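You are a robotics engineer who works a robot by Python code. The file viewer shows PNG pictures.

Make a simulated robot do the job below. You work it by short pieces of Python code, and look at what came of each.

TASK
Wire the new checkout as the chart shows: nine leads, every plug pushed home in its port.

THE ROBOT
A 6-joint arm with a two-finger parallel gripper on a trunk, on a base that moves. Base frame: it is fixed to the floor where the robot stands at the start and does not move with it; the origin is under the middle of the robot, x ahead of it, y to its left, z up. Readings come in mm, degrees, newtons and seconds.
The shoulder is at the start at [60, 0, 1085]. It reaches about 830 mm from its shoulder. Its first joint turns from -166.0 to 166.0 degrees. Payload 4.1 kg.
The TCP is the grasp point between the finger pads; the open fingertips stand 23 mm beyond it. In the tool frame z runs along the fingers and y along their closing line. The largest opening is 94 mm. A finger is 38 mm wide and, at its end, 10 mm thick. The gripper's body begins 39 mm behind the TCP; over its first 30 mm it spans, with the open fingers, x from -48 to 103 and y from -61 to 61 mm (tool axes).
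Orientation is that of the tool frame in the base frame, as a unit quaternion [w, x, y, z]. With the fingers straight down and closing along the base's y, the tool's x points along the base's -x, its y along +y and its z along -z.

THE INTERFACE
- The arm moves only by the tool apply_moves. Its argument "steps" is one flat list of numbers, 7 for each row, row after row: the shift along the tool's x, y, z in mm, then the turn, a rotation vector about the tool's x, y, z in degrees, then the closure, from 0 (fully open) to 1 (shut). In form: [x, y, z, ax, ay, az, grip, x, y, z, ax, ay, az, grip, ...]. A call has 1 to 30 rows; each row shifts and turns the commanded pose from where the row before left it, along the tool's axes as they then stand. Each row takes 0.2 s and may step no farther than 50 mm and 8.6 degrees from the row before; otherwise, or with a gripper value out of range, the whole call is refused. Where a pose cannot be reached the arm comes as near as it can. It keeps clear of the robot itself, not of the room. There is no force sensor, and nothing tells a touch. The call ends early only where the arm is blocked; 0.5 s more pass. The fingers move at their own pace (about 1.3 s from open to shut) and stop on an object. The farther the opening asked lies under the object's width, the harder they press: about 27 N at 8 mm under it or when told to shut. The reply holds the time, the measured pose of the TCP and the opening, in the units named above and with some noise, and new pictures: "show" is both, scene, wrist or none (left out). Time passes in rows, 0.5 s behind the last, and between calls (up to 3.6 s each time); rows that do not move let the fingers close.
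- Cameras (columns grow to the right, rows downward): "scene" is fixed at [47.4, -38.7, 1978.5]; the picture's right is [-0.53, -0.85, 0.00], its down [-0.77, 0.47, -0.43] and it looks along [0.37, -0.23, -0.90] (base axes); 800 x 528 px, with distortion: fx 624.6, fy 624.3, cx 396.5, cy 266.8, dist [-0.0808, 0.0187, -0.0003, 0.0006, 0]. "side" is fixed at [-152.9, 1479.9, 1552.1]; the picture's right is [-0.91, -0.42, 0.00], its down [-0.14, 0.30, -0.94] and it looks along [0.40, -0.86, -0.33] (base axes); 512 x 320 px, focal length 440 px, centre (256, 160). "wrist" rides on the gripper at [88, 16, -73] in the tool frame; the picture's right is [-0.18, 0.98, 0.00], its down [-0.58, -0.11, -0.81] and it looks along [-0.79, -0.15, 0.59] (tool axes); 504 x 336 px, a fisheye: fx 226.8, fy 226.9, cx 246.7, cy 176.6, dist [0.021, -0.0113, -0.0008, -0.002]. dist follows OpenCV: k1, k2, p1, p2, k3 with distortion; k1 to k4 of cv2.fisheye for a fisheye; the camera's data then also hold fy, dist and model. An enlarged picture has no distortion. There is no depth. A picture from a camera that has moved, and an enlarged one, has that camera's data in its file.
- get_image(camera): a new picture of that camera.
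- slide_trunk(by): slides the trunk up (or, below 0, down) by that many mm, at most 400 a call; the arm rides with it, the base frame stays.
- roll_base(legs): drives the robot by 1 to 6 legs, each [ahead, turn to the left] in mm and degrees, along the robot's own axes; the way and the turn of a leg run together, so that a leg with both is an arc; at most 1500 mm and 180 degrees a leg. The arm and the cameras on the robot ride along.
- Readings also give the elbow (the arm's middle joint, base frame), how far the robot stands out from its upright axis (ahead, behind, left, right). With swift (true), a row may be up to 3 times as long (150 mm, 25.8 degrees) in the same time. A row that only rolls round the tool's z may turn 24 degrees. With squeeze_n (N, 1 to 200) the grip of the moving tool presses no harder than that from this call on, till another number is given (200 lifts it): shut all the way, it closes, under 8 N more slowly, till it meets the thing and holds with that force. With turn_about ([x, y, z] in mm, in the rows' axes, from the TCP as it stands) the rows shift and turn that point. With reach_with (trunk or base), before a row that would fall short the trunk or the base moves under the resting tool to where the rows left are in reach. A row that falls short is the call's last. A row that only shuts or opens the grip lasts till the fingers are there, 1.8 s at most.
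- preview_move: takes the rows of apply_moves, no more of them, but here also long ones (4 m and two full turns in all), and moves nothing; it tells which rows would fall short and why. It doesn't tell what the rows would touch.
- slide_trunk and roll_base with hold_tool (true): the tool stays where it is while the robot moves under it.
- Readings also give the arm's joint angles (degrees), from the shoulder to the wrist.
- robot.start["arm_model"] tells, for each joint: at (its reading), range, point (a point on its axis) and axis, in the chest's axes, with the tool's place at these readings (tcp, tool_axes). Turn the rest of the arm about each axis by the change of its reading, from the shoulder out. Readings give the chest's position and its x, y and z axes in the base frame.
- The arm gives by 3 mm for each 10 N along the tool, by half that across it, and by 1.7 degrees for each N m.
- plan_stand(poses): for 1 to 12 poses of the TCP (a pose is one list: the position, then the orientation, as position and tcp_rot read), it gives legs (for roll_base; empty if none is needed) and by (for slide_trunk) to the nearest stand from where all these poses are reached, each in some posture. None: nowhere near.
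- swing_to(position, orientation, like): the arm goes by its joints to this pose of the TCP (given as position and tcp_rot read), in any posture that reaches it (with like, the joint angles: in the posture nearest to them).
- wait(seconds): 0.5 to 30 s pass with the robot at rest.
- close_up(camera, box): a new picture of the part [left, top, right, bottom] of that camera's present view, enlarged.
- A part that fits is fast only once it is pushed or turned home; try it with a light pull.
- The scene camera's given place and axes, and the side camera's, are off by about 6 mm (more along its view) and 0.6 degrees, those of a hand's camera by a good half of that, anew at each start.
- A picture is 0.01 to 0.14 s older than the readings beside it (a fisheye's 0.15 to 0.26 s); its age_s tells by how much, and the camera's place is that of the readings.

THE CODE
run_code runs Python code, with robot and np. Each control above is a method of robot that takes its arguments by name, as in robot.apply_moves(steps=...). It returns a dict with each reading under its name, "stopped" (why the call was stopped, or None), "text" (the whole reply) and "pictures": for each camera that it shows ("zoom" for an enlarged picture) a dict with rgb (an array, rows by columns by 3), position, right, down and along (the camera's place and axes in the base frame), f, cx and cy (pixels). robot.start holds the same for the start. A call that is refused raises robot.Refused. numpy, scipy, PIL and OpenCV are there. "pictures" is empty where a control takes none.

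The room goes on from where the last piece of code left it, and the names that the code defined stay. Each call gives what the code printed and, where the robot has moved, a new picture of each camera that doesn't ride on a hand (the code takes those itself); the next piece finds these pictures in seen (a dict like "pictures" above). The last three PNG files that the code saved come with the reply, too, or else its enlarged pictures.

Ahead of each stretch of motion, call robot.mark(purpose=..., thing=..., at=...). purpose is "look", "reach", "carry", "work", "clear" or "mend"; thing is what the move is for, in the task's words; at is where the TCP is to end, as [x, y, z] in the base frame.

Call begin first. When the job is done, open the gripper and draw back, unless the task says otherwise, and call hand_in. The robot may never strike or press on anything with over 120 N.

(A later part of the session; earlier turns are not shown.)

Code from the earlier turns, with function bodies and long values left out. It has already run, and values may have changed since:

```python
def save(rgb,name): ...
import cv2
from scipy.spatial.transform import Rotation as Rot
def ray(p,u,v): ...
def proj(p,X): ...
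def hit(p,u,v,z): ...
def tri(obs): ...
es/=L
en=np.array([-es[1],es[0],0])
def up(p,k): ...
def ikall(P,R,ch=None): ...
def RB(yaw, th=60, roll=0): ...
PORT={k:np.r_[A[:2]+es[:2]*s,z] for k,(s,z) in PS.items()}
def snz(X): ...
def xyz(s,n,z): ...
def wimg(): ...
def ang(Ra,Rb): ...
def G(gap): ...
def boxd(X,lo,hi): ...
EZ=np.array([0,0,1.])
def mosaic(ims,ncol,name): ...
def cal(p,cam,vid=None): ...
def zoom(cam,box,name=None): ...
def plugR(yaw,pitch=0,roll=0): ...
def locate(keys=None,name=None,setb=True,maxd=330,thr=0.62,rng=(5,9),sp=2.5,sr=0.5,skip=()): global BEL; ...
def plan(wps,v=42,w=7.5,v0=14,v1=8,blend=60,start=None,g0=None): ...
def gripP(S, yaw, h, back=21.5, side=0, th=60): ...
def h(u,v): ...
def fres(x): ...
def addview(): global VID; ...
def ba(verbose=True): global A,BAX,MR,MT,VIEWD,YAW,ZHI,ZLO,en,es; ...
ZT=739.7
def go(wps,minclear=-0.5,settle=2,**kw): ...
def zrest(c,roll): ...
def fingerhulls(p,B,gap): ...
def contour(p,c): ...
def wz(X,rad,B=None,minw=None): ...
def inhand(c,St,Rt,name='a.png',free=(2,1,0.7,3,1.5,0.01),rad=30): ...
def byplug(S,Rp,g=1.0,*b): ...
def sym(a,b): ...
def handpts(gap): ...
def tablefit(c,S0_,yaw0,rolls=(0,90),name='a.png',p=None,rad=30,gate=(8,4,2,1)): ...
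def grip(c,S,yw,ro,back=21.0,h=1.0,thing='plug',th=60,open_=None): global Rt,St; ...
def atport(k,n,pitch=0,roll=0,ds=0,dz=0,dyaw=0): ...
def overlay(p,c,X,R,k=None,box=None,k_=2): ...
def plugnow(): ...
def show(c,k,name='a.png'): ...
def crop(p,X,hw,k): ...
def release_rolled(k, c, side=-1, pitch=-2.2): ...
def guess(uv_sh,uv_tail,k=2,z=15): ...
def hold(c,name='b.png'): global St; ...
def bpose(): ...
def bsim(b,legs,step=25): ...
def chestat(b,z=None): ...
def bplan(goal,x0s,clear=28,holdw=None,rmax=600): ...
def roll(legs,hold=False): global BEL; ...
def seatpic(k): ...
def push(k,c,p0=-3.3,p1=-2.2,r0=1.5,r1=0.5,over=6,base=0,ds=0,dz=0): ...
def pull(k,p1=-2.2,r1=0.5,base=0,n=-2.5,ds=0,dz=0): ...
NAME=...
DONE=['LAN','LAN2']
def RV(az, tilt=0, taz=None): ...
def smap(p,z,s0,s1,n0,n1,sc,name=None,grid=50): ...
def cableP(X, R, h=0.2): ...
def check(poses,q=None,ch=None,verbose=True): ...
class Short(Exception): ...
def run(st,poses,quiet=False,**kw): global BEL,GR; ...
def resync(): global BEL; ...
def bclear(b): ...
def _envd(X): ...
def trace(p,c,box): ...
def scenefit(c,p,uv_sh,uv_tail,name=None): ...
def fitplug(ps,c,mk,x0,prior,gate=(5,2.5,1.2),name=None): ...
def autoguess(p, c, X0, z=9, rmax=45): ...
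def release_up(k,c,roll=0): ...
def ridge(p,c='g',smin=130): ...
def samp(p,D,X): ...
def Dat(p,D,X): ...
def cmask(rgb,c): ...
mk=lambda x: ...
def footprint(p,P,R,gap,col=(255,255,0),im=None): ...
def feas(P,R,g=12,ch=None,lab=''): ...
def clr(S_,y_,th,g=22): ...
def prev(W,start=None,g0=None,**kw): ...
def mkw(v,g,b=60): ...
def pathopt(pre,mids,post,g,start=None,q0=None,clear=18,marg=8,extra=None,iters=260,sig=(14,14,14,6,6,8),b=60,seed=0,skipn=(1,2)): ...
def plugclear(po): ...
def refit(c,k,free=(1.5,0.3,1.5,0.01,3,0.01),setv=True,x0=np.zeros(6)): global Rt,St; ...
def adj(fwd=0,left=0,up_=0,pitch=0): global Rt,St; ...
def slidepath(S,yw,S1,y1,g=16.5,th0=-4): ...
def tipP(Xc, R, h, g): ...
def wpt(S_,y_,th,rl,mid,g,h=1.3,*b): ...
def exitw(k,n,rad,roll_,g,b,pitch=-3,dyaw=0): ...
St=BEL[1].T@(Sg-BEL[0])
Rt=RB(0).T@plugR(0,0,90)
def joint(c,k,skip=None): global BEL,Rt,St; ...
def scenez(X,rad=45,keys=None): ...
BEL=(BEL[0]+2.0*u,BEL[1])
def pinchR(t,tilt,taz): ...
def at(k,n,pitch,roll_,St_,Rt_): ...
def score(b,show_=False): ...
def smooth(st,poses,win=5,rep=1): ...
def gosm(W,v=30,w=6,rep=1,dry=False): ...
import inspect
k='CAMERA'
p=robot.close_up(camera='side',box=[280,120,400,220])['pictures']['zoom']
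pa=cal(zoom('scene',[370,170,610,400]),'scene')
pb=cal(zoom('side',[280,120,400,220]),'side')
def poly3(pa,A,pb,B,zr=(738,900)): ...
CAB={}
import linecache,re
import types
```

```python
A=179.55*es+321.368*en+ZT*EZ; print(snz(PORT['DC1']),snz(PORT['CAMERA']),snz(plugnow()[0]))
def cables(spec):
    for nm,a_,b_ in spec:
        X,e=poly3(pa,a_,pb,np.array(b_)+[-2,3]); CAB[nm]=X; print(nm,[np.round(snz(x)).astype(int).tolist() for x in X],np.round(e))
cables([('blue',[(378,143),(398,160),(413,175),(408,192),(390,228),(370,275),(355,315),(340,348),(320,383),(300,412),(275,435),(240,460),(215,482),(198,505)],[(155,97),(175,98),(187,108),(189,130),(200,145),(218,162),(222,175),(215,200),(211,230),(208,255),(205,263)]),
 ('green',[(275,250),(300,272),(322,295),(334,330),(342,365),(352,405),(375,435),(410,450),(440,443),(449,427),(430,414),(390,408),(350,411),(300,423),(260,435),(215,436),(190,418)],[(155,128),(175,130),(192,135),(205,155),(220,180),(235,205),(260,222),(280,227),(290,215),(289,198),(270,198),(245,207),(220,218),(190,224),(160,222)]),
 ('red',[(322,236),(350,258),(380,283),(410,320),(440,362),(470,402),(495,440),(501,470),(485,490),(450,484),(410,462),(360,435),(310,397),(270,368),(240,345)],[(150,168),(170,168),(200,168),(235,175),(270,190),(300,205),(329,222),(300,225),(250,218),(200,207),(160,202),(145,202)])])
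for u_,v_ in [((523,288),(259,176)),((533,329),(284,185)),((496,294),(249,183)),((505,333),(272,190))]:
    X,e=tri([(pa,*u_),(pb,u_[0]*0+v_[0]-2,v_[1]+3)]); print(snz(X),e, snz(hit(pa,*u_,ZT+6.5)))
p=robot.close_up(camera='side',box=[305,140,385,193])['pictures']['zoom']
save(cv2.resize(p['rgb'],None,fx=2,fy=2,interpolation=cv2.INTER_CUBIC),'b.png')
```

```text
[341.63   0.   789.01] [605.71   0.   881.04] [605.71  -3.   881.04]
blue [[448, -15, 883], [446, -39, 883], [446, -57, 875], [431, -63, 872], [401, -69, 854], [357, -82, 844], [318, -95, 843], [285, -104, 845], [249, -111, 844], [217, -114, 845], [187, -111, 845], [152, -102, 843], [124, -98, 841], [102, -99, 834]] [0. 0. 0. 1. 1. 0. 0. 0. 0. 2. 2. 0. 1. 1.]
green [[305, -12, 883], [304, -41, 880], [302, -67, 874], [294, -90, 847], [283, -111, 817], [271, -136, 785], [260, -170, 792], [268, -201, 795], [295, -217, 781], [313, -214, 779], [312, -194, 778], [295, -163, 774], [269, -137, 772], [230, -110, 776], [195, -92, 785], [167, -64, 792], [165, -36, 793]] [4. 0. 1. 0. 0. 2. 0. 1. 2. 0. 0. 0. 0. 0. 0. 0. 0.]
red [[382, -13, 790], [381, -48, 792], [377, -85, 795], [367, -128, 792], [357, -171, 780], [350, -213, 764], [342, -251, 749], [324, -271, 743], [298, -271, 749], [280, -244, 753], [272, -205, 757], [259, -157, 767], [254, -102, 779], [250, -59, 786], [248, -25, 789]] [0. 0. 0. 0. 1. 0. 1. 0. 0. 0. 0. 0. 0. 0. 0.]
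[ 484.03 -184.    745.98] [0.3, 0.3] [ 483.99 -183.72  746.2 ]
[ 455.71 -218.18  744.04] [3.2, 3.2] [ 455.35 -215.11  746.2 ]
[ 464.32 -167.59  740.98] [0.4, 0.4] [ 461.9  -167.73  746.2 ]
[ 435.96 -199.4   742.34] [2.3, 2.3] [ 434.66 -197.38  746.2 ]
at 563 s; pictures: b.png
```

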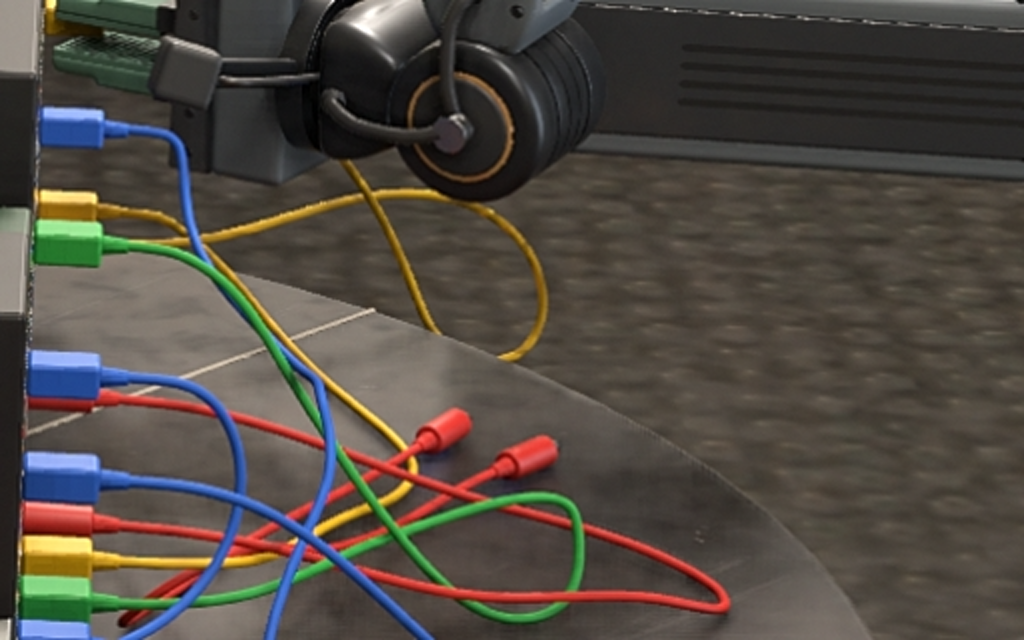

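```python
def dens(X,step=5):
    X=np.array(X); t=np.r_[0,np.cumsum(np.linalg.norm(np.diff(X,axis=0),axis=1))]; tt=np.arange(0,t[-1],step); return np.stack([np.interp(tt,t,X[:,j]) for j in range(3)],1)
def handdist(P,R,gap,X):
    Y=(X-P)@R; h=gap/2; Ya=Y.copy(); Ya[:,1]=np.abs(Ya[:,1])
    d={'fin':np.minimum(boxd(Ya,(-19,h,0),(19,h+11,23)),boxd(Ya,(-19,h,-39),(19,h+14,0))),
       'body':np.minimum(boxd(Y,(-26.5,-48,-95),(26.5,48,-39)),boxd(Y,(-48,-22,-90),(0,22,-55))),
       'cam':np.minimum(np.linalg.norm(Y-[93,17,-75],axis=1)-20,np.min([np.linalg.norm(Y-np.array([30,16,-103])*(1-f)-np.array([85,16,-82])*f,axis=1) for f in np.linspace(0,1,6)],0)-8),
       'wrist':np.min([np.linalg.norm(Y-[0,0,z],axis=1)-r for z,r in((-110,39),(-145,42),(-177,48))],0)}
    return d
def obst():
    O={n_:(dens(x),2.5) for n_,x in CAB.items()}
    for k_ in DONE: O[k_]=(np.array([PORT[k_]-t*en for t in(5,15,25)]),9)
    return O
def soft(P,R,gap,lim=12,skip=()):
    out={}
    for n_,(X,r) in obst().items():
        if n_ in skip: continue
        d=handdist(P,R,gap,X); part=min(d,key=lambda t:d[t].min()); v=d[part].min()-r
        if v<lim: out[n_]=(part,int(round(v)))
    return out
def redhold(th,back,h=0.8):
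    S_=np.array([0,0,ZT+6.5]); P_=gripP(S_,0,h,back,th=th); R_=RB(0,th); return R_.T@(S_-P_),R_.T@plugR(0,0,0)
def ev(P,R,gap,lab,skip=()):
    sol=[(q,m) for q,m in ikall(P,R,None) if q[4]>0]
    if not sol: print(lab,'none'); return
    q,m=max(sol,key=lambda t:t[1]); qs,worst,mar,e=check([(P,R,G(gap))],q=q,verbose=False)
    print(lab,np.round(q).astype(int),'m %.0f'%m,{k_:round(v[0]) for k_,v in worst.items() if v[0]<40},soft(P,R,gap,skip=skip))
for th in(52,60):
    S_,R_=redhold(th,22)
    for k_ in['DC1','DC3','RDC','IDC']:
        for ro in(-40,-20,0,20,40):
            ev(*at(k_,0,0,ro,S_,R_),13,'th%d %s roll %d'%(th,k_,ro))
for nm,S_,y0 in[('inner',xyz(484,-184,746.2),-108),('outer',xyz(455,-215,746.2),-112.6)]:
    for th in(20,52,58):
        for dy in(0,11):
            ev(gripP(S_,y0+dy,0.8,22,th=th),RB(y0+dy,th),23,'%s th%d dy%d'%(nm,th,dy))
```

```text
th52 DC1 roll -40 [-77  72  74 -67  71 -83] m 44 {'table': 34, 'rack': -1} {'blue': ('wrist', -24), 'green': ('body', -19)}
th52 DC1 roll -20 [-76  64  88 -75  57 -60] m 54 {'table': 38, 'rack': -1} {'blue': ('body', -17), 'green': ('body', -20)}
th52 DC1 roll 0 [-74  58  99 -93  47 -29] m 48 {'rack': -1} {'blue': ('body', -24), 'green': ('body', -9)}
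th52 DC1 roll 20 [ -71   56  108 -118   46    8] m 39 {'table': 38, 'rack': -1} {'blue': ('body', -27), 'red': ('body', 5), 'DC2': ('fin', 12)}
th52 DC1 roll 40 [ -69   58  113 -140   55   41] m 24 {'table': 34, 'rack': -1} {'blue': ('body', -26), 'red': ('body', -3), 'DC2': ('fin', 3), 'IUSB': ('cam', -20)}
th52 DC3 roll -40 [-74  63  96 -75  66 -70] m 49 {'table': 34, 'rack': -1} {'blue': ('body', -21), 'red': ('body', -7), 'DC2': ('fin', 3)}
th52 DC3 roll -20 [-72  57 107 -87  54 -45] m 40 {'table': 38, 'rack': -1} {'blue': ('body', -20), 'red': ('body', 3), 'DC2': ('fin', 12)}
th52 DC3 roll 0 [ -69   53  116 -108   48  -14] m 31 {'rack': -1} {'blue': ('body', -21)}
th52 DC3 roll 20 [ -65   52  123 -133   52   21] m 24 {'table': 38, 'rack': -1} {'blue': ('body', -16)}
th52 DC3 roll 40 [ -61   56  127 -152   64   48] m 12 {'table': 34, 'rack': -1, 'self': 28} {'blue': ('body', -7)}
th52 RDC roll -40 [-68  58 115 -87  62 -55] m 32 {'table': 34, 'rack': -1} {'blue': ('cam', 4), 'IUSB': ('cam', 0)}
th52 RDC roll -20 [ -65   52  124 -103   54  -29] m 23 {'table': 38, 'rack': -1} {}
th52 RDC roll 0 [ -60   50  132 -126   53    1] m 15 {'rack': -1, 'self': 19} {}
th52 RDC roll 20 [ -54   51  137 -149   62   30] m 10 {'table': 38, 'rack': -1, 'self': -15} {}
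th52 RDC roll 40 [ -47   57  139 -166   77   51] m -2 {'table': 34, 'rack': -1, 'self': -20} {'LAN1': ('fin', 6), 'CAMERA': ('cam', -7)}
th52 IDC roll -40 [-70  43 118 -79  64 -68] m 29 {'rack': -1} {'blue': ('body', 6), 'IUSB': ('fin', 9)}
th52 IDC roll -20 [-67  36 127 -91  52 -46] m 20 {'rack': -1} {}
th52 IDC roll 0 [ -63   31  135 -112   46  -16] m 12 {'rack': -1} {}
th52 IDC roll 20 [ -57   31  142 -139   49   19] m 5 {'rack': -1} {}
th52 IDC roll 40 [ -52   35  146 -161   62   47] m 1 {'rack': -1, 'self': 16} {}
th60 DC1 roll -40 [-78  72  78 -75  72 -76] m 43 {'table': 33, 'rack': 3} {'blue': ('body', -26), 'green': ('body', -18)}
th60 DC1 roll -20 [-77  65  89 -83  62 -52] m 53 {'table': 38, 'rack': 3} {'blue': ('body', -29), 'green': ('body', -21)}
th60 DC1 roll 0 [-76  61  99 -97  55 -23] m 48 {'rack': 3} {'blue': ('body', -28), 'green': ('body', -7), 'red': ('body', 7)}
th60 DC1 roll 20 [ -74   60  106 -115   55    8] m 41 {'table': 38, 'rack': 3} {'blue': ('body', -25), 'red': ('body', -1)}
th60 DC1 roll 40 [ -72   61  110 -131   62   37] m 33 {'table': 33, 'rack': 3} {'blue': ('body', -22), 'red': ('body', -8), 'DC2': ('fin', 3), 'IUSB': ('cam', -2)}
th60 DC3 roll -40 [-75  64  99 -83  69 -62] m 46 {'table': 33, 'rack': 3} {'blue': ('body', -10), 'red': ('body', -14), 'DC2': ('fin', 3)}
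th60 DC3 roll -20 [-73  59 108 -94  60 -38] m 39 {'table': 38, 'rack': 3} {'blue': ('body', -8), 'red': ('body', -3)}
th60 DC3 roll 0 [ -71   56  116 -110   57   -9] m 31 {'rack': 3} {'blue': ('body', -13), 'red': ('body', 11)}
th60 DC3 roll 20 [ -69   56  122 -127   61   21] m 25 {'table': 38, 'rack': 3} {'blue': ('body', -12)}
th60 DC3 roll 40 [ -66   59  125 -141   70   47] m 22 {'table': 33, 'rack': 3, 'self': 36} {'blue': ('body', -2)}
th60 RDC roll -40 [-70  60 117 -94  67 -47] m 30 {'table': 33, 'rack': 3} {'blue': ('cam', 5), 'IUSB': ('cam', 8)}
th60 RDC roll -20 [ -67   56  125 -108   62  -22] m 22 {'table': 38, 'rack': 3} {}
th60 RDC roll 0 [ -63   54  131 -125   63    5] m 16 {'rack': 3, 'self': 12} {}
th60 RDC roll 20 [ -58   56  136 -141   71   31] m 11 {'table': 38, 'rack': 3, 'self': -23} {}
th60 RDC roll 40 [ -53   61  137 -155   83   52] m 9 {'table': 33, 'rack': 3, 'self': -39} {'LAN1': ('fin', 7), 'CAMERA': ('cam', 3)}
th60 IDC roll -40 [-71  44 122 -88  67 -60] m 25 {'rack': 3} {'blue': ('body', 7), 'IUSB': ('fin', 9)}
th60 IDC roll -20 [-69  38 129 -99  59 -37] m 18 {'rack': 3} {}
th60 IDC roll 0 [ -65   35  136 -115   56  -10] m 11 {'rack': 3} {}
th60 IDC roll 20 [ -61   35  141 -134   59   20] m 6 {'rack': 3, 'self': 28} {}
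th60 IDC roll 40 [ -57   39  145 -150   71   46] m 2 {'rack': 3, 'self': -4} {}
inner th20 dy0 [-65  51 115   3  34   3] m 32 {'table': 1} {}
inner th20 dy11 [-67  51 115  -2  34  -1] m 32 {'table': 1, 'self': 35} {}
inner th52 dy0 [-64  68  87   4  77   2] m 38 {'table': 1, 'rack': 38} {'blue': ('wrist', -19), 'green': ('wrist', -1), 'red': ('body', 0)}
inner th52 dy11 [-68  68  87  -2  77  -1] m 38 {'table': 1} {'blue': ('wrist', -9), 'green': ('wrist', 1), 'red': ('body', -4)}
inner th58 dy0 [-64  72  81   4  85   2] m 30 {'table': 1, 'rack': 30} {'blue': ('wrist', -32), 'green': ('wrist', -13), 'red': ('wrist', -6), 'TELA': ('wrist', 8)}
inner th58 dy11 [-68  72  81  -2  85  -1] m 30 {'table': 1} {'blue': ('wrist', -27), 'green': ('wrist', -16), 'red': ('wrist', -6)}
outer th20 dy0 [-70  52 112   9  36   7] m 35 {'table': 1} {}
outer th20 dy11 [-72  52 112   4  36   3] m 35 {'table': 1} {}
outer th52 dy0 [-67  69  85  10  78   6] m 37 {'table': 1} {'blue': ('wrist', -12), 'green': ('wrist', -7), 'red': ('body', -11)}
outer th52 dy11 [-71  69  83   4  79   2] m 36 {'table': 1} {'blue': ('wrist', -2), 'green': ('wrist', 4), 'red': ('body', -11)}
outer th58 dy0 [-67  73  79  10  86   6] m 29 {'table': 1} {'blue': ('wrist', -31), 'green': ('wrist', -25), 'red': ('body', -13)}
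outer th58 dy11 [-71  73  77   4  87   2] m 28 {'table': 1} {'blue': ('wrist', -21), 'green': ('wrist', -12), 'red': ('body', -20)}
at 563 s; pictures: none, as the robot has not moved
```

```python
def softcost(lim=12,skip=(),wgt=3):
    O=[(X,r) for n_,(X,r) in obst().items() if n_ not in skip]; XX=np.vstack([o[0] for o in O]); rr=np.concatenate([[o[1]]*len(o[0]) for o in O])
    def f(po):
        d=np.min(list(handdist(po[0],po[1],94*(1-po[2]),XX).values()),0)-rr; return wgt*max(0,lim-d.min())
    return f
def softrows(W,lim=12,skip=(),**kw):
    st,poses=plan(W,**kw)
    for i,po in enumerate(poses): print(i,np.round(snz(po[0])),soft(po[0],po[1],94*(1-po[2]),lim,skip))
Sg=xyz(484,-184,746.2); yg=-99
Pr,Rr,_=byplug(*atport(k,-1.2,0,0)); print(snz(Pr),snz(BEL[0]),ang(Rr,BEL[1]))
gq=G(22)
pre=[(Pr-30*Rr[:,2],Rot.from_rotvec(en*np.radians(5)).as_matrix()@Rr,gq,10),(Pr-62*Rr[:,2]+4*EZ,Rot.from_rotvec(en*np.radians(12)).as_matrix()@Rr,G(24),20)]
hov=(gripP(Sg,yg,0.8,24,th=52)+[0,0,48],RB(yg,52),G(27))
mid=pathopt(pre,[(520,-130,900,-15,55,-40),(480,-165,860,-70,50,-10)],[hov],G(27),start=(Pr,Rr),extra=softcost(14,skip=('CAMERA',)),iters=200,skipn=(3,1))
W=pre+mid+[hov]; prev(W,start=(Pr,Rr),g0=gq); softrows(W,start=(Pr,Rr),g0=gq)
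```

```text
[584.77 -33.6  880.74] [584.77 -35.4  881.1 ] 1.0
cost 741 pen 3 [[496.0, -152.0, 856.0, -35.0, 86.0, -57.0], [462.0, -175.0, 826.0, -78.0, 67.0, -11.0]]
rows 22 clear {'table': (48.8, 21, 0), 'rack': (23.2, 0, 34), 'self': (26.5, 1, 51)} ikerr 0.0 margin [81. 49. 20. 78. 12. 88.] maxstep [6. 3. 6. 8. 4. 5.] end [-67.  61.  91.  -1.  80.  -1.]
every row is in reach
0 [574. -53. 881.] {'CAMERA': ('fin', 10)}
1 [558. -81. 883.] {}
2 [544. -99. 880.] {}
3 [ 533. -112.  874.] {}
4 [ 521. -125.  868.] {}
5 [ 510. -137.  862.] {}
6 [ 500. -147.  857.] {}
7 [ 494. -154.  853.] {}
8 [ 490. -157.  850.] {}
9 [ 486. -159.  847.] {}
10 [ 483. -161.  844.] {}
11 [ 479. -164.  841.] {}
12 [ 475. -166.  838.] {}
13 [ 472. -169.  835.] {}
14 [ 468. -171.  831.] {}
15 [ 465. -173.  828.] {}
16 [ 462. -174.  826.] {}
17 [ 460. -174.  823.] {}
18 [ 459. -173.  821.] {}
19 [ 458. -171.  820.] {}
20 [ 457. -171.  818.] {}
21 [ 457. -170.  818.] {}
at 563 s; pictures: scene, side
```

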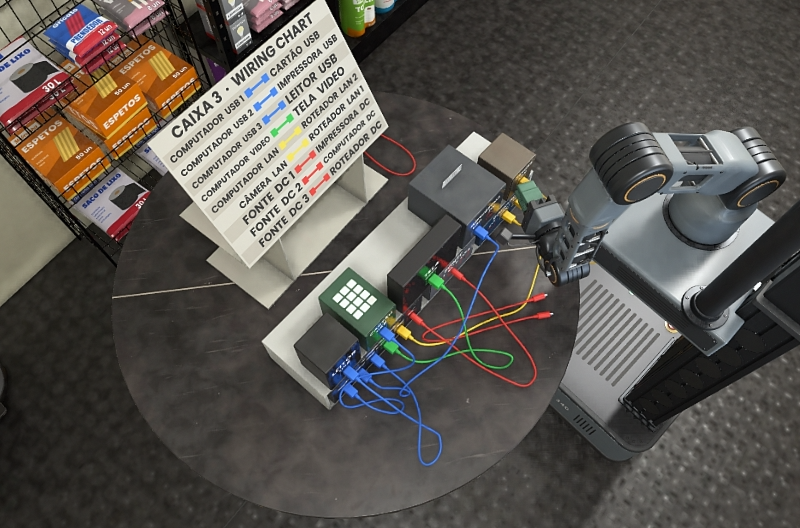

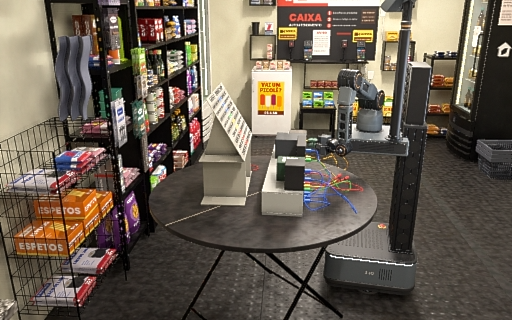

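```python
robot.mark(purpose='clear',thing='let go of the plug in '+NAME[k],at=list(pre[1][0]))
run(BEL,[(Pr,Rr,G(13.5)),(Pr,Rr,gq)],quiet=True)
st,poses=plan(W,v0=10); check(poses)
run(st,poses[:3],quiet=True) if False else None
robot.mark(purpose='reach',thing='red lead, first plug',at=list(hov[0]))
go(W,v0=10); resync()
S,yw,ro=tablefit('r',Sg,-108); print(snz(S),yw)
save(wimg()['rgb'],'b.png')
p=robot.close_up(camera='scene',box=[400,140,640,400])['pictures']['zoom']; save(p['rgb'],'c.png')
```

```text
rows 22 clear {'table': (48.8, 21, 0), 'rack': (20.0, 0, 8), 'self': (27.3, 1, 51)} ikerr 0.0 margin [81. 49. 20. 77. 12. 88.] maxstep [6. 3. 6. 8. 4. 5.] end [-67.  61.  91.  -1.  80.  -1.]
rows 22 clear {'table': (48.8, 21, 0), 'rack': (20.0, 0, 8), 'self': (27.3, 1, 51)} ikerr 0.0 margin [81. 49. 20. 77. 12. 88.] maxstep [6. 3. 6. 8. 4. 5.] end [-67.  61.  91.  -1.  80.  -1.]
aim [ 339.03 -559.38  817.63] off [ 1.67 -0.02  0.67] rot 0.14 gap 26.9 q [-67.   60.5  91.   -1.4  80.4  -0.7] t 568.6
roll 0 [ 340.76 -588.46 -102.53] err 0.14 385
[ 485.06 -177.52  746.2 ] -102.53145022440872
at 569 s; pictures: scene, side, a.png, b.png, c.png
```

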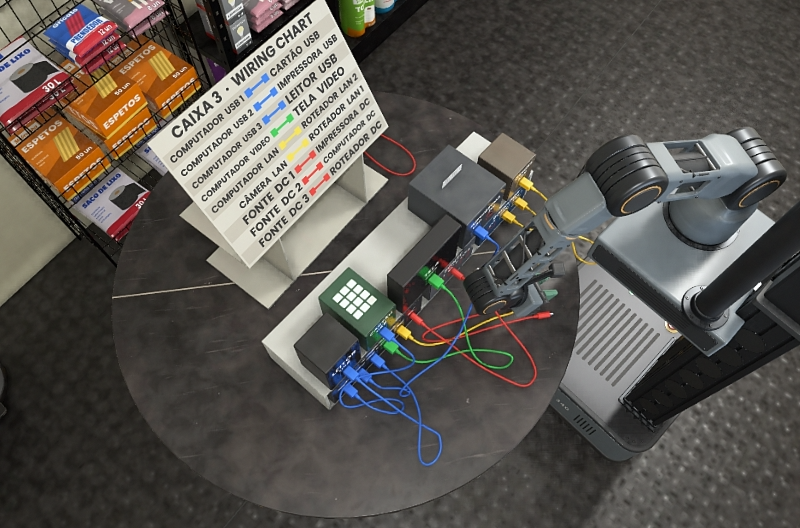

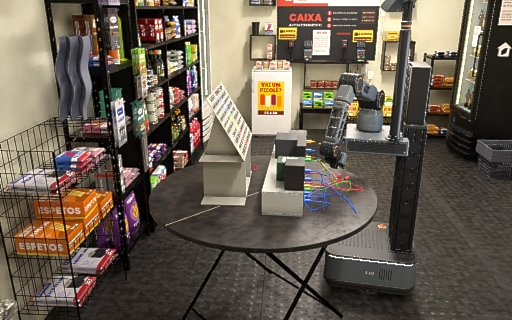

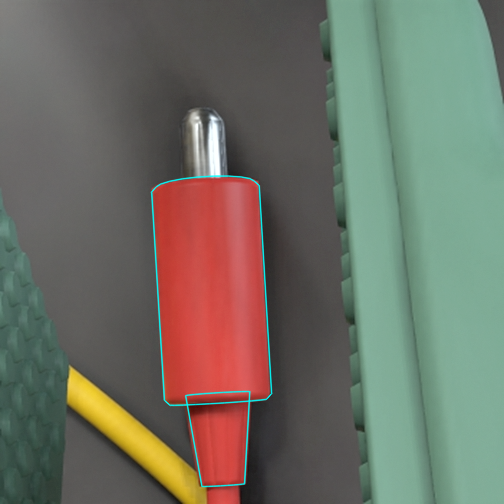

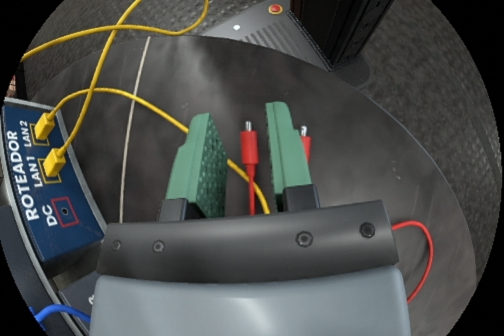

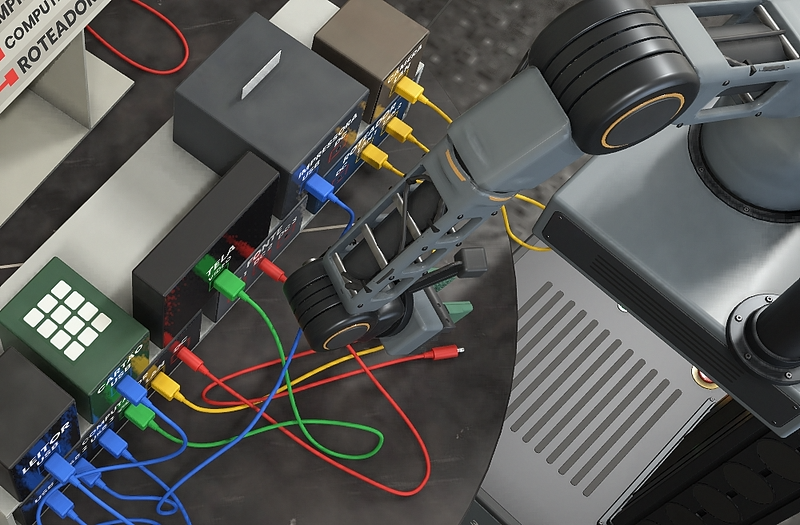

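```python
print(soft(gripP(S,yw+3,0.7,21.5,th=57),RB(yw+3,57),19))
grip('r',S,yw+3,0,back=21.5,h=0.7,thing='red lead, first plug',th=57,open_=19)
hold('r'); St[1]=0; print(RB(0)@St, RB(0,57)@St)
p=robot.close_up(camera='side',box=[295,135,385,215])['pictures']['zoom']; save(cv2.resize(p['rgb'],None,fx=2,fy=2,interpolation=cv2.INTER_CUBIC),'c.png')
```

```text
{'blue': ('wrist', -28), 'green': ('wrist', -17), 'red': ('wrist', -5)}
rows 6 clear {'table': (0.7, 5, 0), 'rack': (47.2, 3, 56)} ikerr 0.0 margin [ 97.  47.  58. 162.  31. 171.] maxstep [0. 3. 3. 0. 2. 0.] end [-66.  71.  82.  -2.  84.  -1.]
aim [ 345.8  -558.43  768.86] off [ 0.68 -0.22  1.05] rot 0.25 gap 19.2 q [-66.2  71.2  81.7  -1.7  83.9  -0.7] t 570.4
aim [ 345.8  -558.43  768.86] off [ 0.54 -0.16  1.1 ] rot 0.29 gap 11.7 q [-66.3  71.2  81.7  -1.8  84.   -0.7] t 571.4
in hand: fwd,left,up,yaw,pitch,roll [-0.97 -0.06 -0.07  0.    0.   -0.  ] err 0.18 169 shoulder [ 30.61  -0.06 -21.1 ]
[ 30.61   0.   -21.1 ] [ 29.47   0.   -22.68]
at 571 s; pictures: scene, side, b.png, c.png
```

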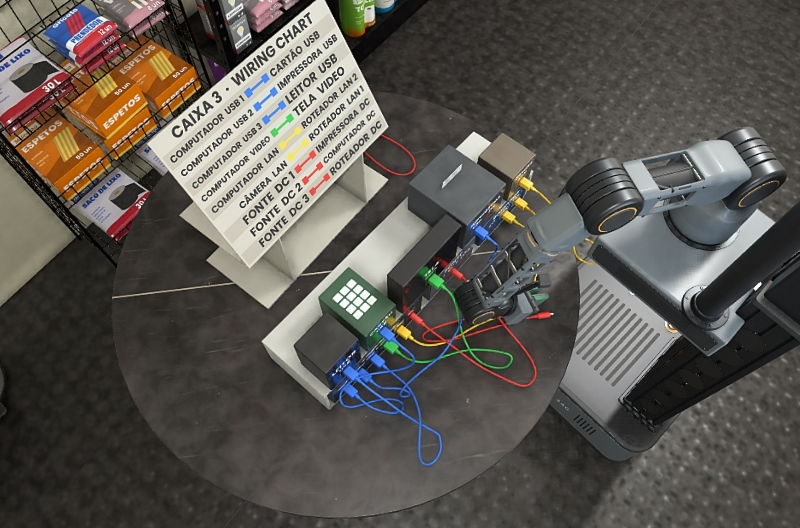

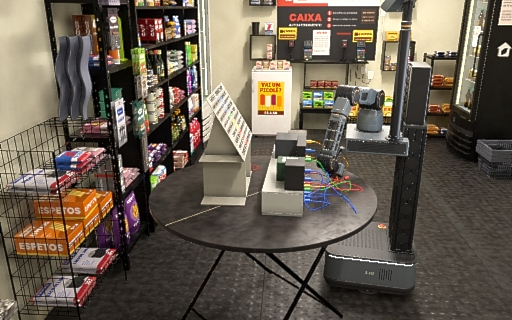

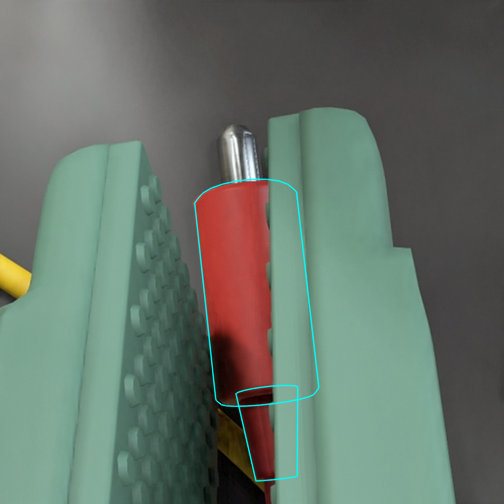

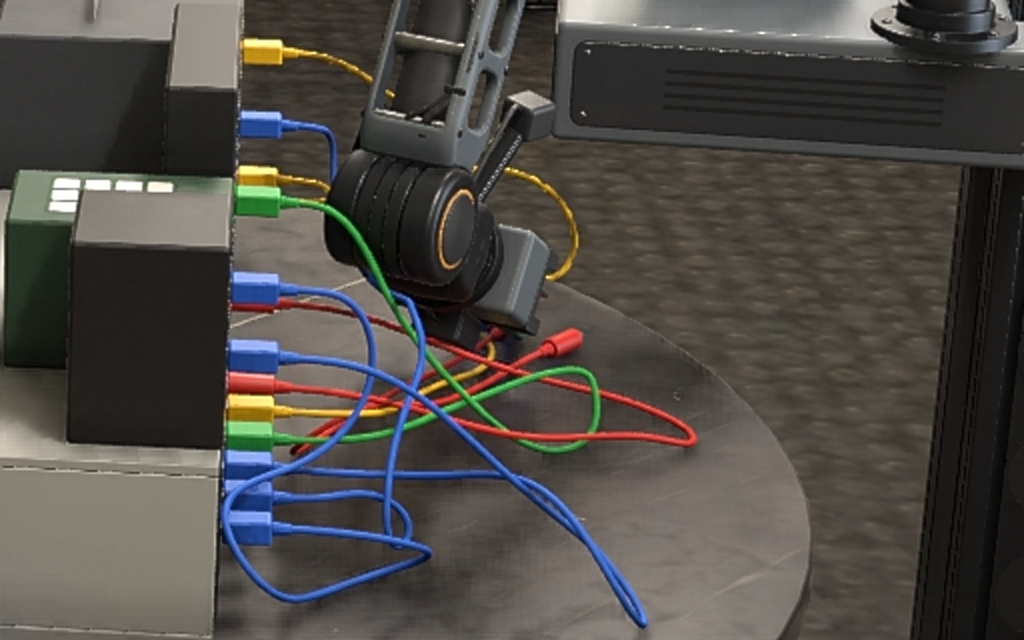

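```python
k='DC3'; RL=12
pre=[(BEL[0]+[0,0,40],BEL[1],1.0,25)]
post=[byplug(*atport(k,-75,0,RL,dz=4),1.0,35),byplug(*atport(k,-16,0,RL))]
sc_=softcost(8,skip=('blue',))
def ex_(po): return sc_(po)+plugclear(po)
mid=pathopt(pre,[(455,-160,822,-45,57,4)],post,1.0,extra=ex_,iters=120,skipn=(2,3),clear=15)
W=pre+mid+post; prev(W,v0=10); softrows(W,v0=10)
```

```text
cost 682 pen 36 [[447.0, -125.0, 812.0, -54.0, 51.0, 6.0]]
rows 20 clear {'table': (18.3, 0, 0), 'rack': (15.8, 19, 8)} ikerr 0.0 margin [ 82.  49.  23.  44.  30. 161.] maxstep [ 4.  4.  3. 10.  3.  4.] end [ -71.   54.  121. -120.   55.    9.]
every row is in reach
0 [ 458. -164.  786.] {'blue': ('wrist', -13), 'green': ('wrist', -13), 'red': ('body', -2)}
1 [ 457. -160.  809.] {'blue': ('wrist', 8), 'green': ('wrist', 2)}
2 [ 455. -154.  810.] {'blue': ('body', 6), 'green': ('wrist', 11)}
3 [ 454. -148.  810.] {'blue': ('body', 6)}
4 [ 452. -142.  811.] {'blue': ('body', 10)}
5 [ 450. -136.  811.] {}
6 [ 448. -131.  812.] {}
7 [ 446. -126.  812.] {}
8 [ 445. -123.  813.] {}
9 [ 443. -121.  813.] {}
10 [ 441. -119.  813.] {}
11 [ 440. -117.  814.] {}
12 [ 438. -114.  814.] {}
13 [ 436. -112.  814.] {}
14 [ 435. -110.  814.] {}
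15 [ 433. -108.  815.] {}
16 [ 431. -106.  815.] {}
17 [430. -83. 814.] {}
18 [430. -59. 812.] {'blue': ('body', 7)}
19 [430. -45. 811.] {'blue': ('body', -5)}
at 571 s; pictures: scene, side
```

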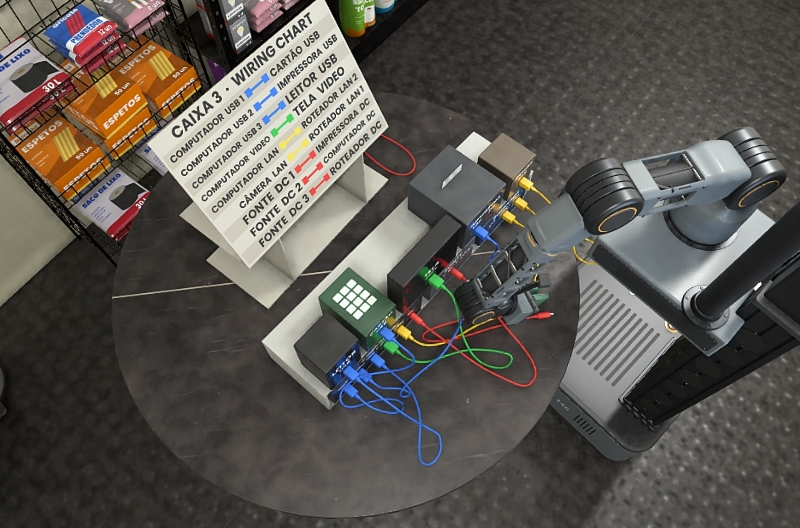

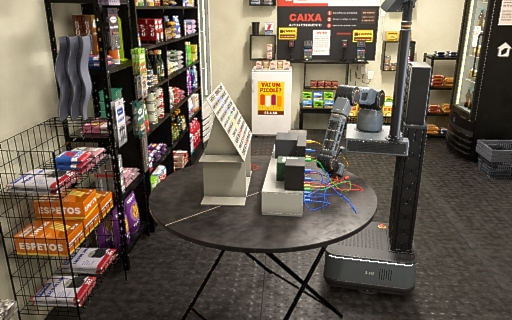

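```python
post=[byplug(*atport(k,-75,1,RL,dz=4),1.0,35),byplug(*atport(k,-16,1.5,RL))]
W=[(BEL[0]+[0,0,44],BEL[1],1.0,25),mkw([448,-135,816,-54,53,6],1.0)]+post
robot.mark(purpose='carry',thing='red plug to '+NAME[k],at=list(W[-1][0]))
go(W,v=32,v0=12,v1=6,settle=3); resync()
locate(skip=DONE,rng=(9,14),name='b.png'); show('r',k); save(wimg()['rgb'],'c.png')
```

```text
rows 20 clear {'table': (19.0, 0, 0), 'rack': (16.4, 19, 35)} ikerr 0.0 margin [ 81.  49.  23.  44.  29. 161.] maxstep [ 5.  4.  3. 11.  3.  4.] end [ -71.   55.  121. -120.   57.   10.]
aim [ 449.11 -495.99  810.28] off [0.58 0.61 1.01] rot 0.33 gap 11.7 q [ -71.    54.8  121.1 -120.    57.3   10.2] t 576.1
locate 3 shift s,n,z [ 0.04 -0.69  0.05] rot [-0.11 -0.03  0.02] res 0.01 0.02 sd [0.22 0.2  0.43]
shoulder from port s,n,z [ -0.52 -16.35   0.55] scene reg [[0.7, 1.7]]
at 576 s; pictures: scene, side, b.png, a.png, c.png
```

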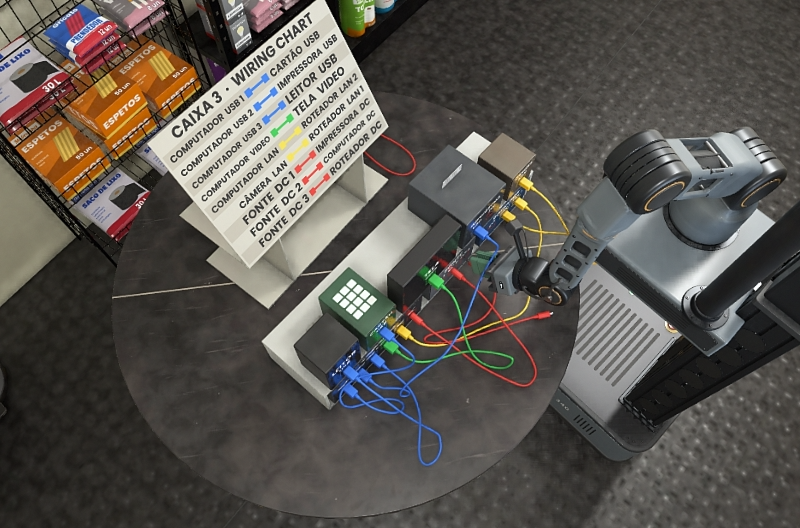

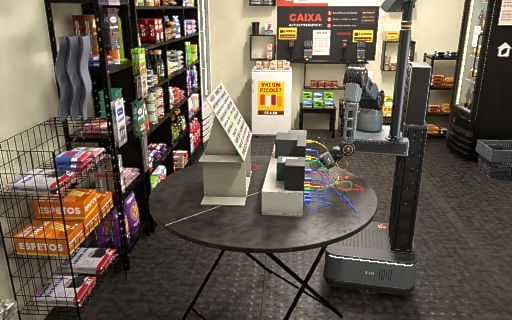

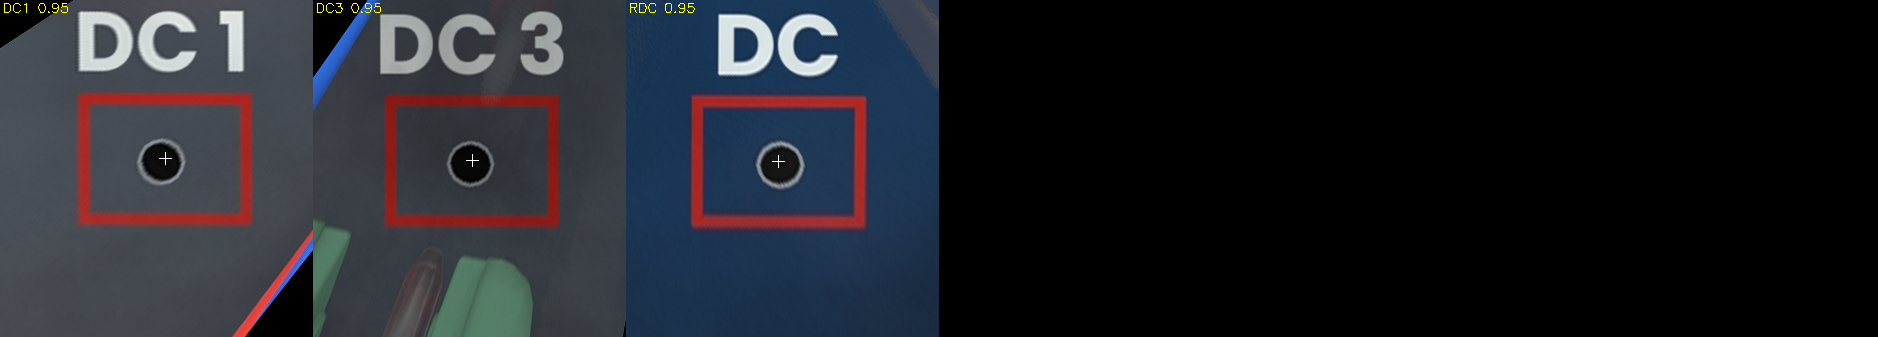

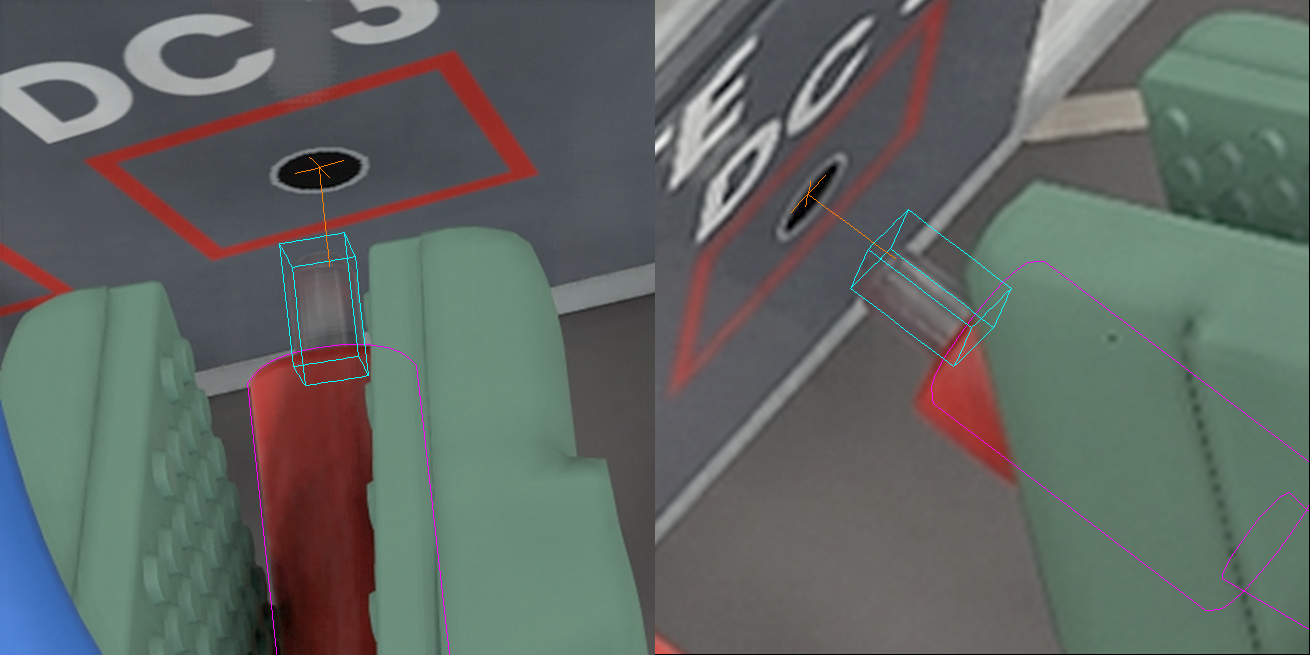

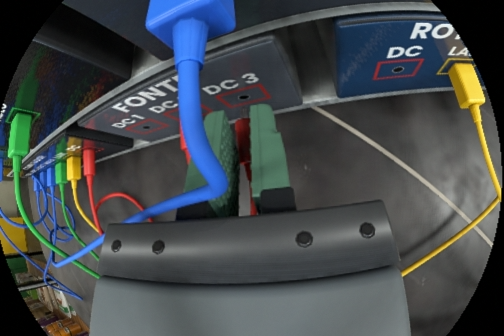

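```python
keep=(BEL,St.copy(),Rt.copy())
refit('r',k,free=(1.0,0.3,1.0,0.01,5,0.01)); show('r',k)
```

```text
refit fwd,left,up,yaw,pitch,roll [ 0.74  0.2  -1.75 -0.    1.27  0.  ] err 0.14 250
shoulder from port s,n,z [ -1.09 -15.65  -1.14] scene reg [[0.6, 1.8]]
at 576 s; pictures: a.png
```

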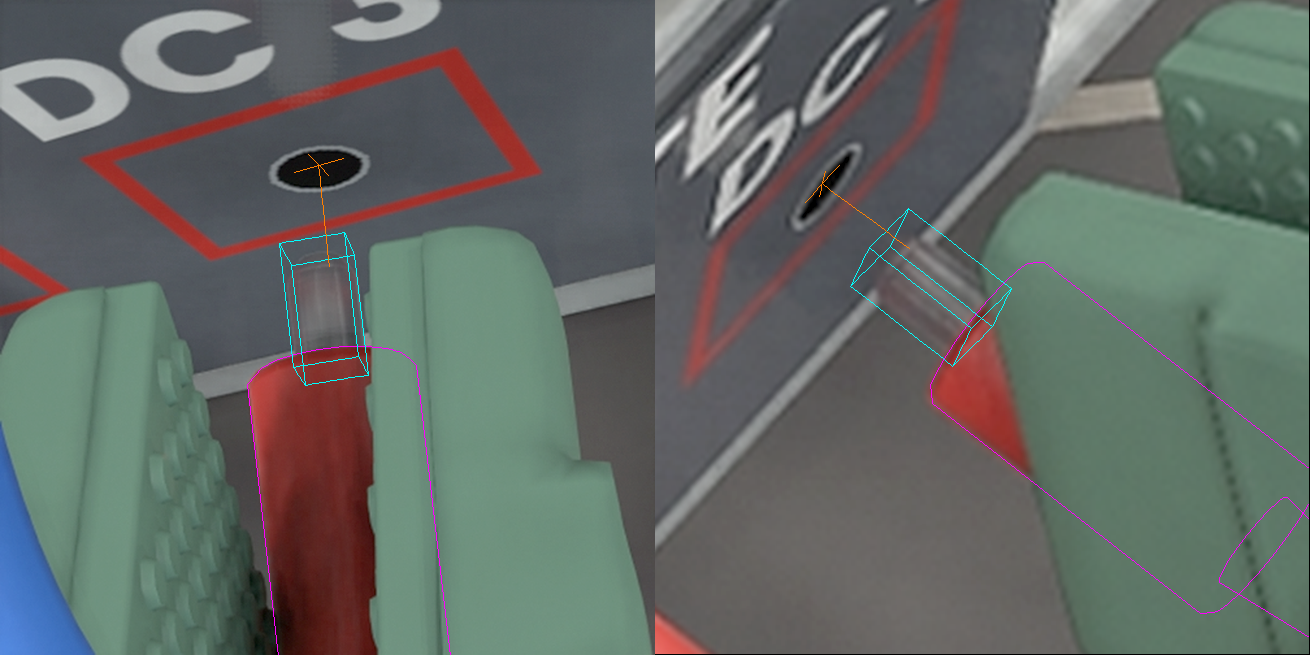

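```python
a,b=push(k,'r',1.5,2.5,0,0,over=6,base=RL); mosaic([a,b],2,'a.png')
```

```text
rows 8 clear {'table': (42.3, 0, 27), 'rack': (-5.0, 7, 35)} ikerr 0.0 margin [ 93.  63.  26.  41.  59. 162.] maxstep [1. 0. 0. 1. 1. 0.] end [ -68.   55.  120. -123.   56.    9.]
aim [ 469.72 -490.08  812.01] off [-4.37 -2.46  0.6 ] rot 0.95 gap 11.7 q [ -67.8   54.2  120.4 -123.2   55.2    8.6] t 578.2
lag s,n,z 1.168972143912982 -6.3029559348511865 0.18861882461351342
at 578 s; pictures: scene, side, a.png
```

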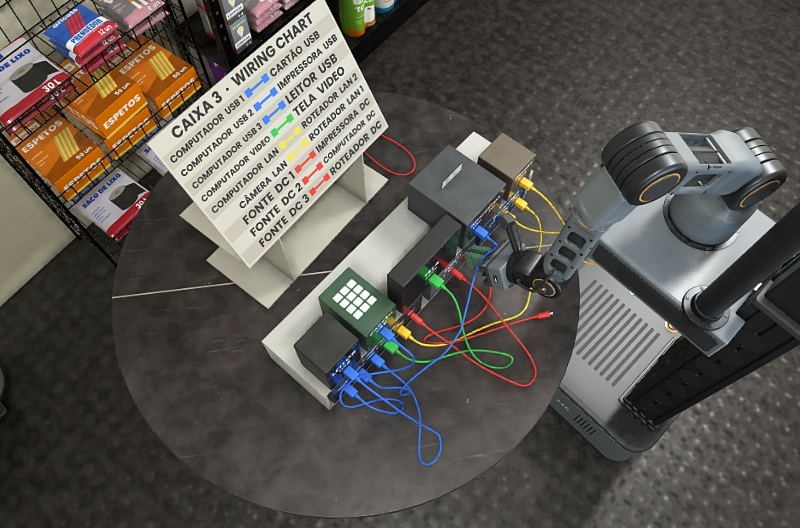

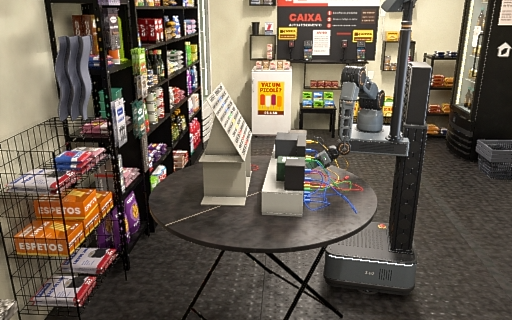

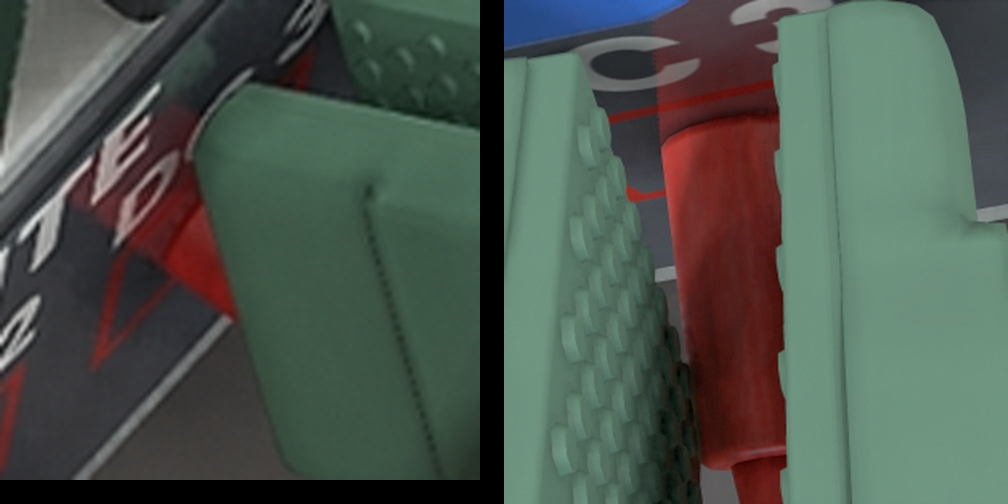

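```python
a,b=pull(k,2.5,0,base=RL,n=-3); mosaic([a,b],2,'a.png')
pa=cal(zoom('scene',[400,200,600,400]),'scene'); save(pa['rgb'],'b.png')
pb=cal(zoom('side',[295,135,385,215]),'side'); save(cv2.resize(pb['rgb'],None,fx=2,fy=2,interpolation=cv2.INTER_CUBIC),'c.png')
ps=scenez(xyz(445,-207,746)); S2,y2=autoguess(ps,'r',xyz(445,-207,746)); S2,y2,_=tablefit('r',S2,y2,p=up(ps,2),name=None); print(snz(S2),y2)
```

```text
rows 4 clear {'table': (42.6, 3, 27), 'rack': (-2.4, 0, 35)} ikerr 0.0 margin [ 95.  63.  27.  41.  59. 163.] maxstep [0. 0. 0. 0. 0. 0.] end [ -69.   55.  120. -122.   56.    9.]
aim [ 461.16 -492.84  812.01] off [4.36 1.54 0.25] rot 0.46 gap 11.7 q [ -68.6   54.8  120.2 -122.4   56.8    9.2] t 579.5
came back by -1.503888982049389
roll 0 [ 298.74 -572.21 -108.17] err 0.36 301
[ 456.71 -212.54  746.2 ] -108.16662471510527
at 580 s; pictures: scene, side, a.png, b.png, c.png
```

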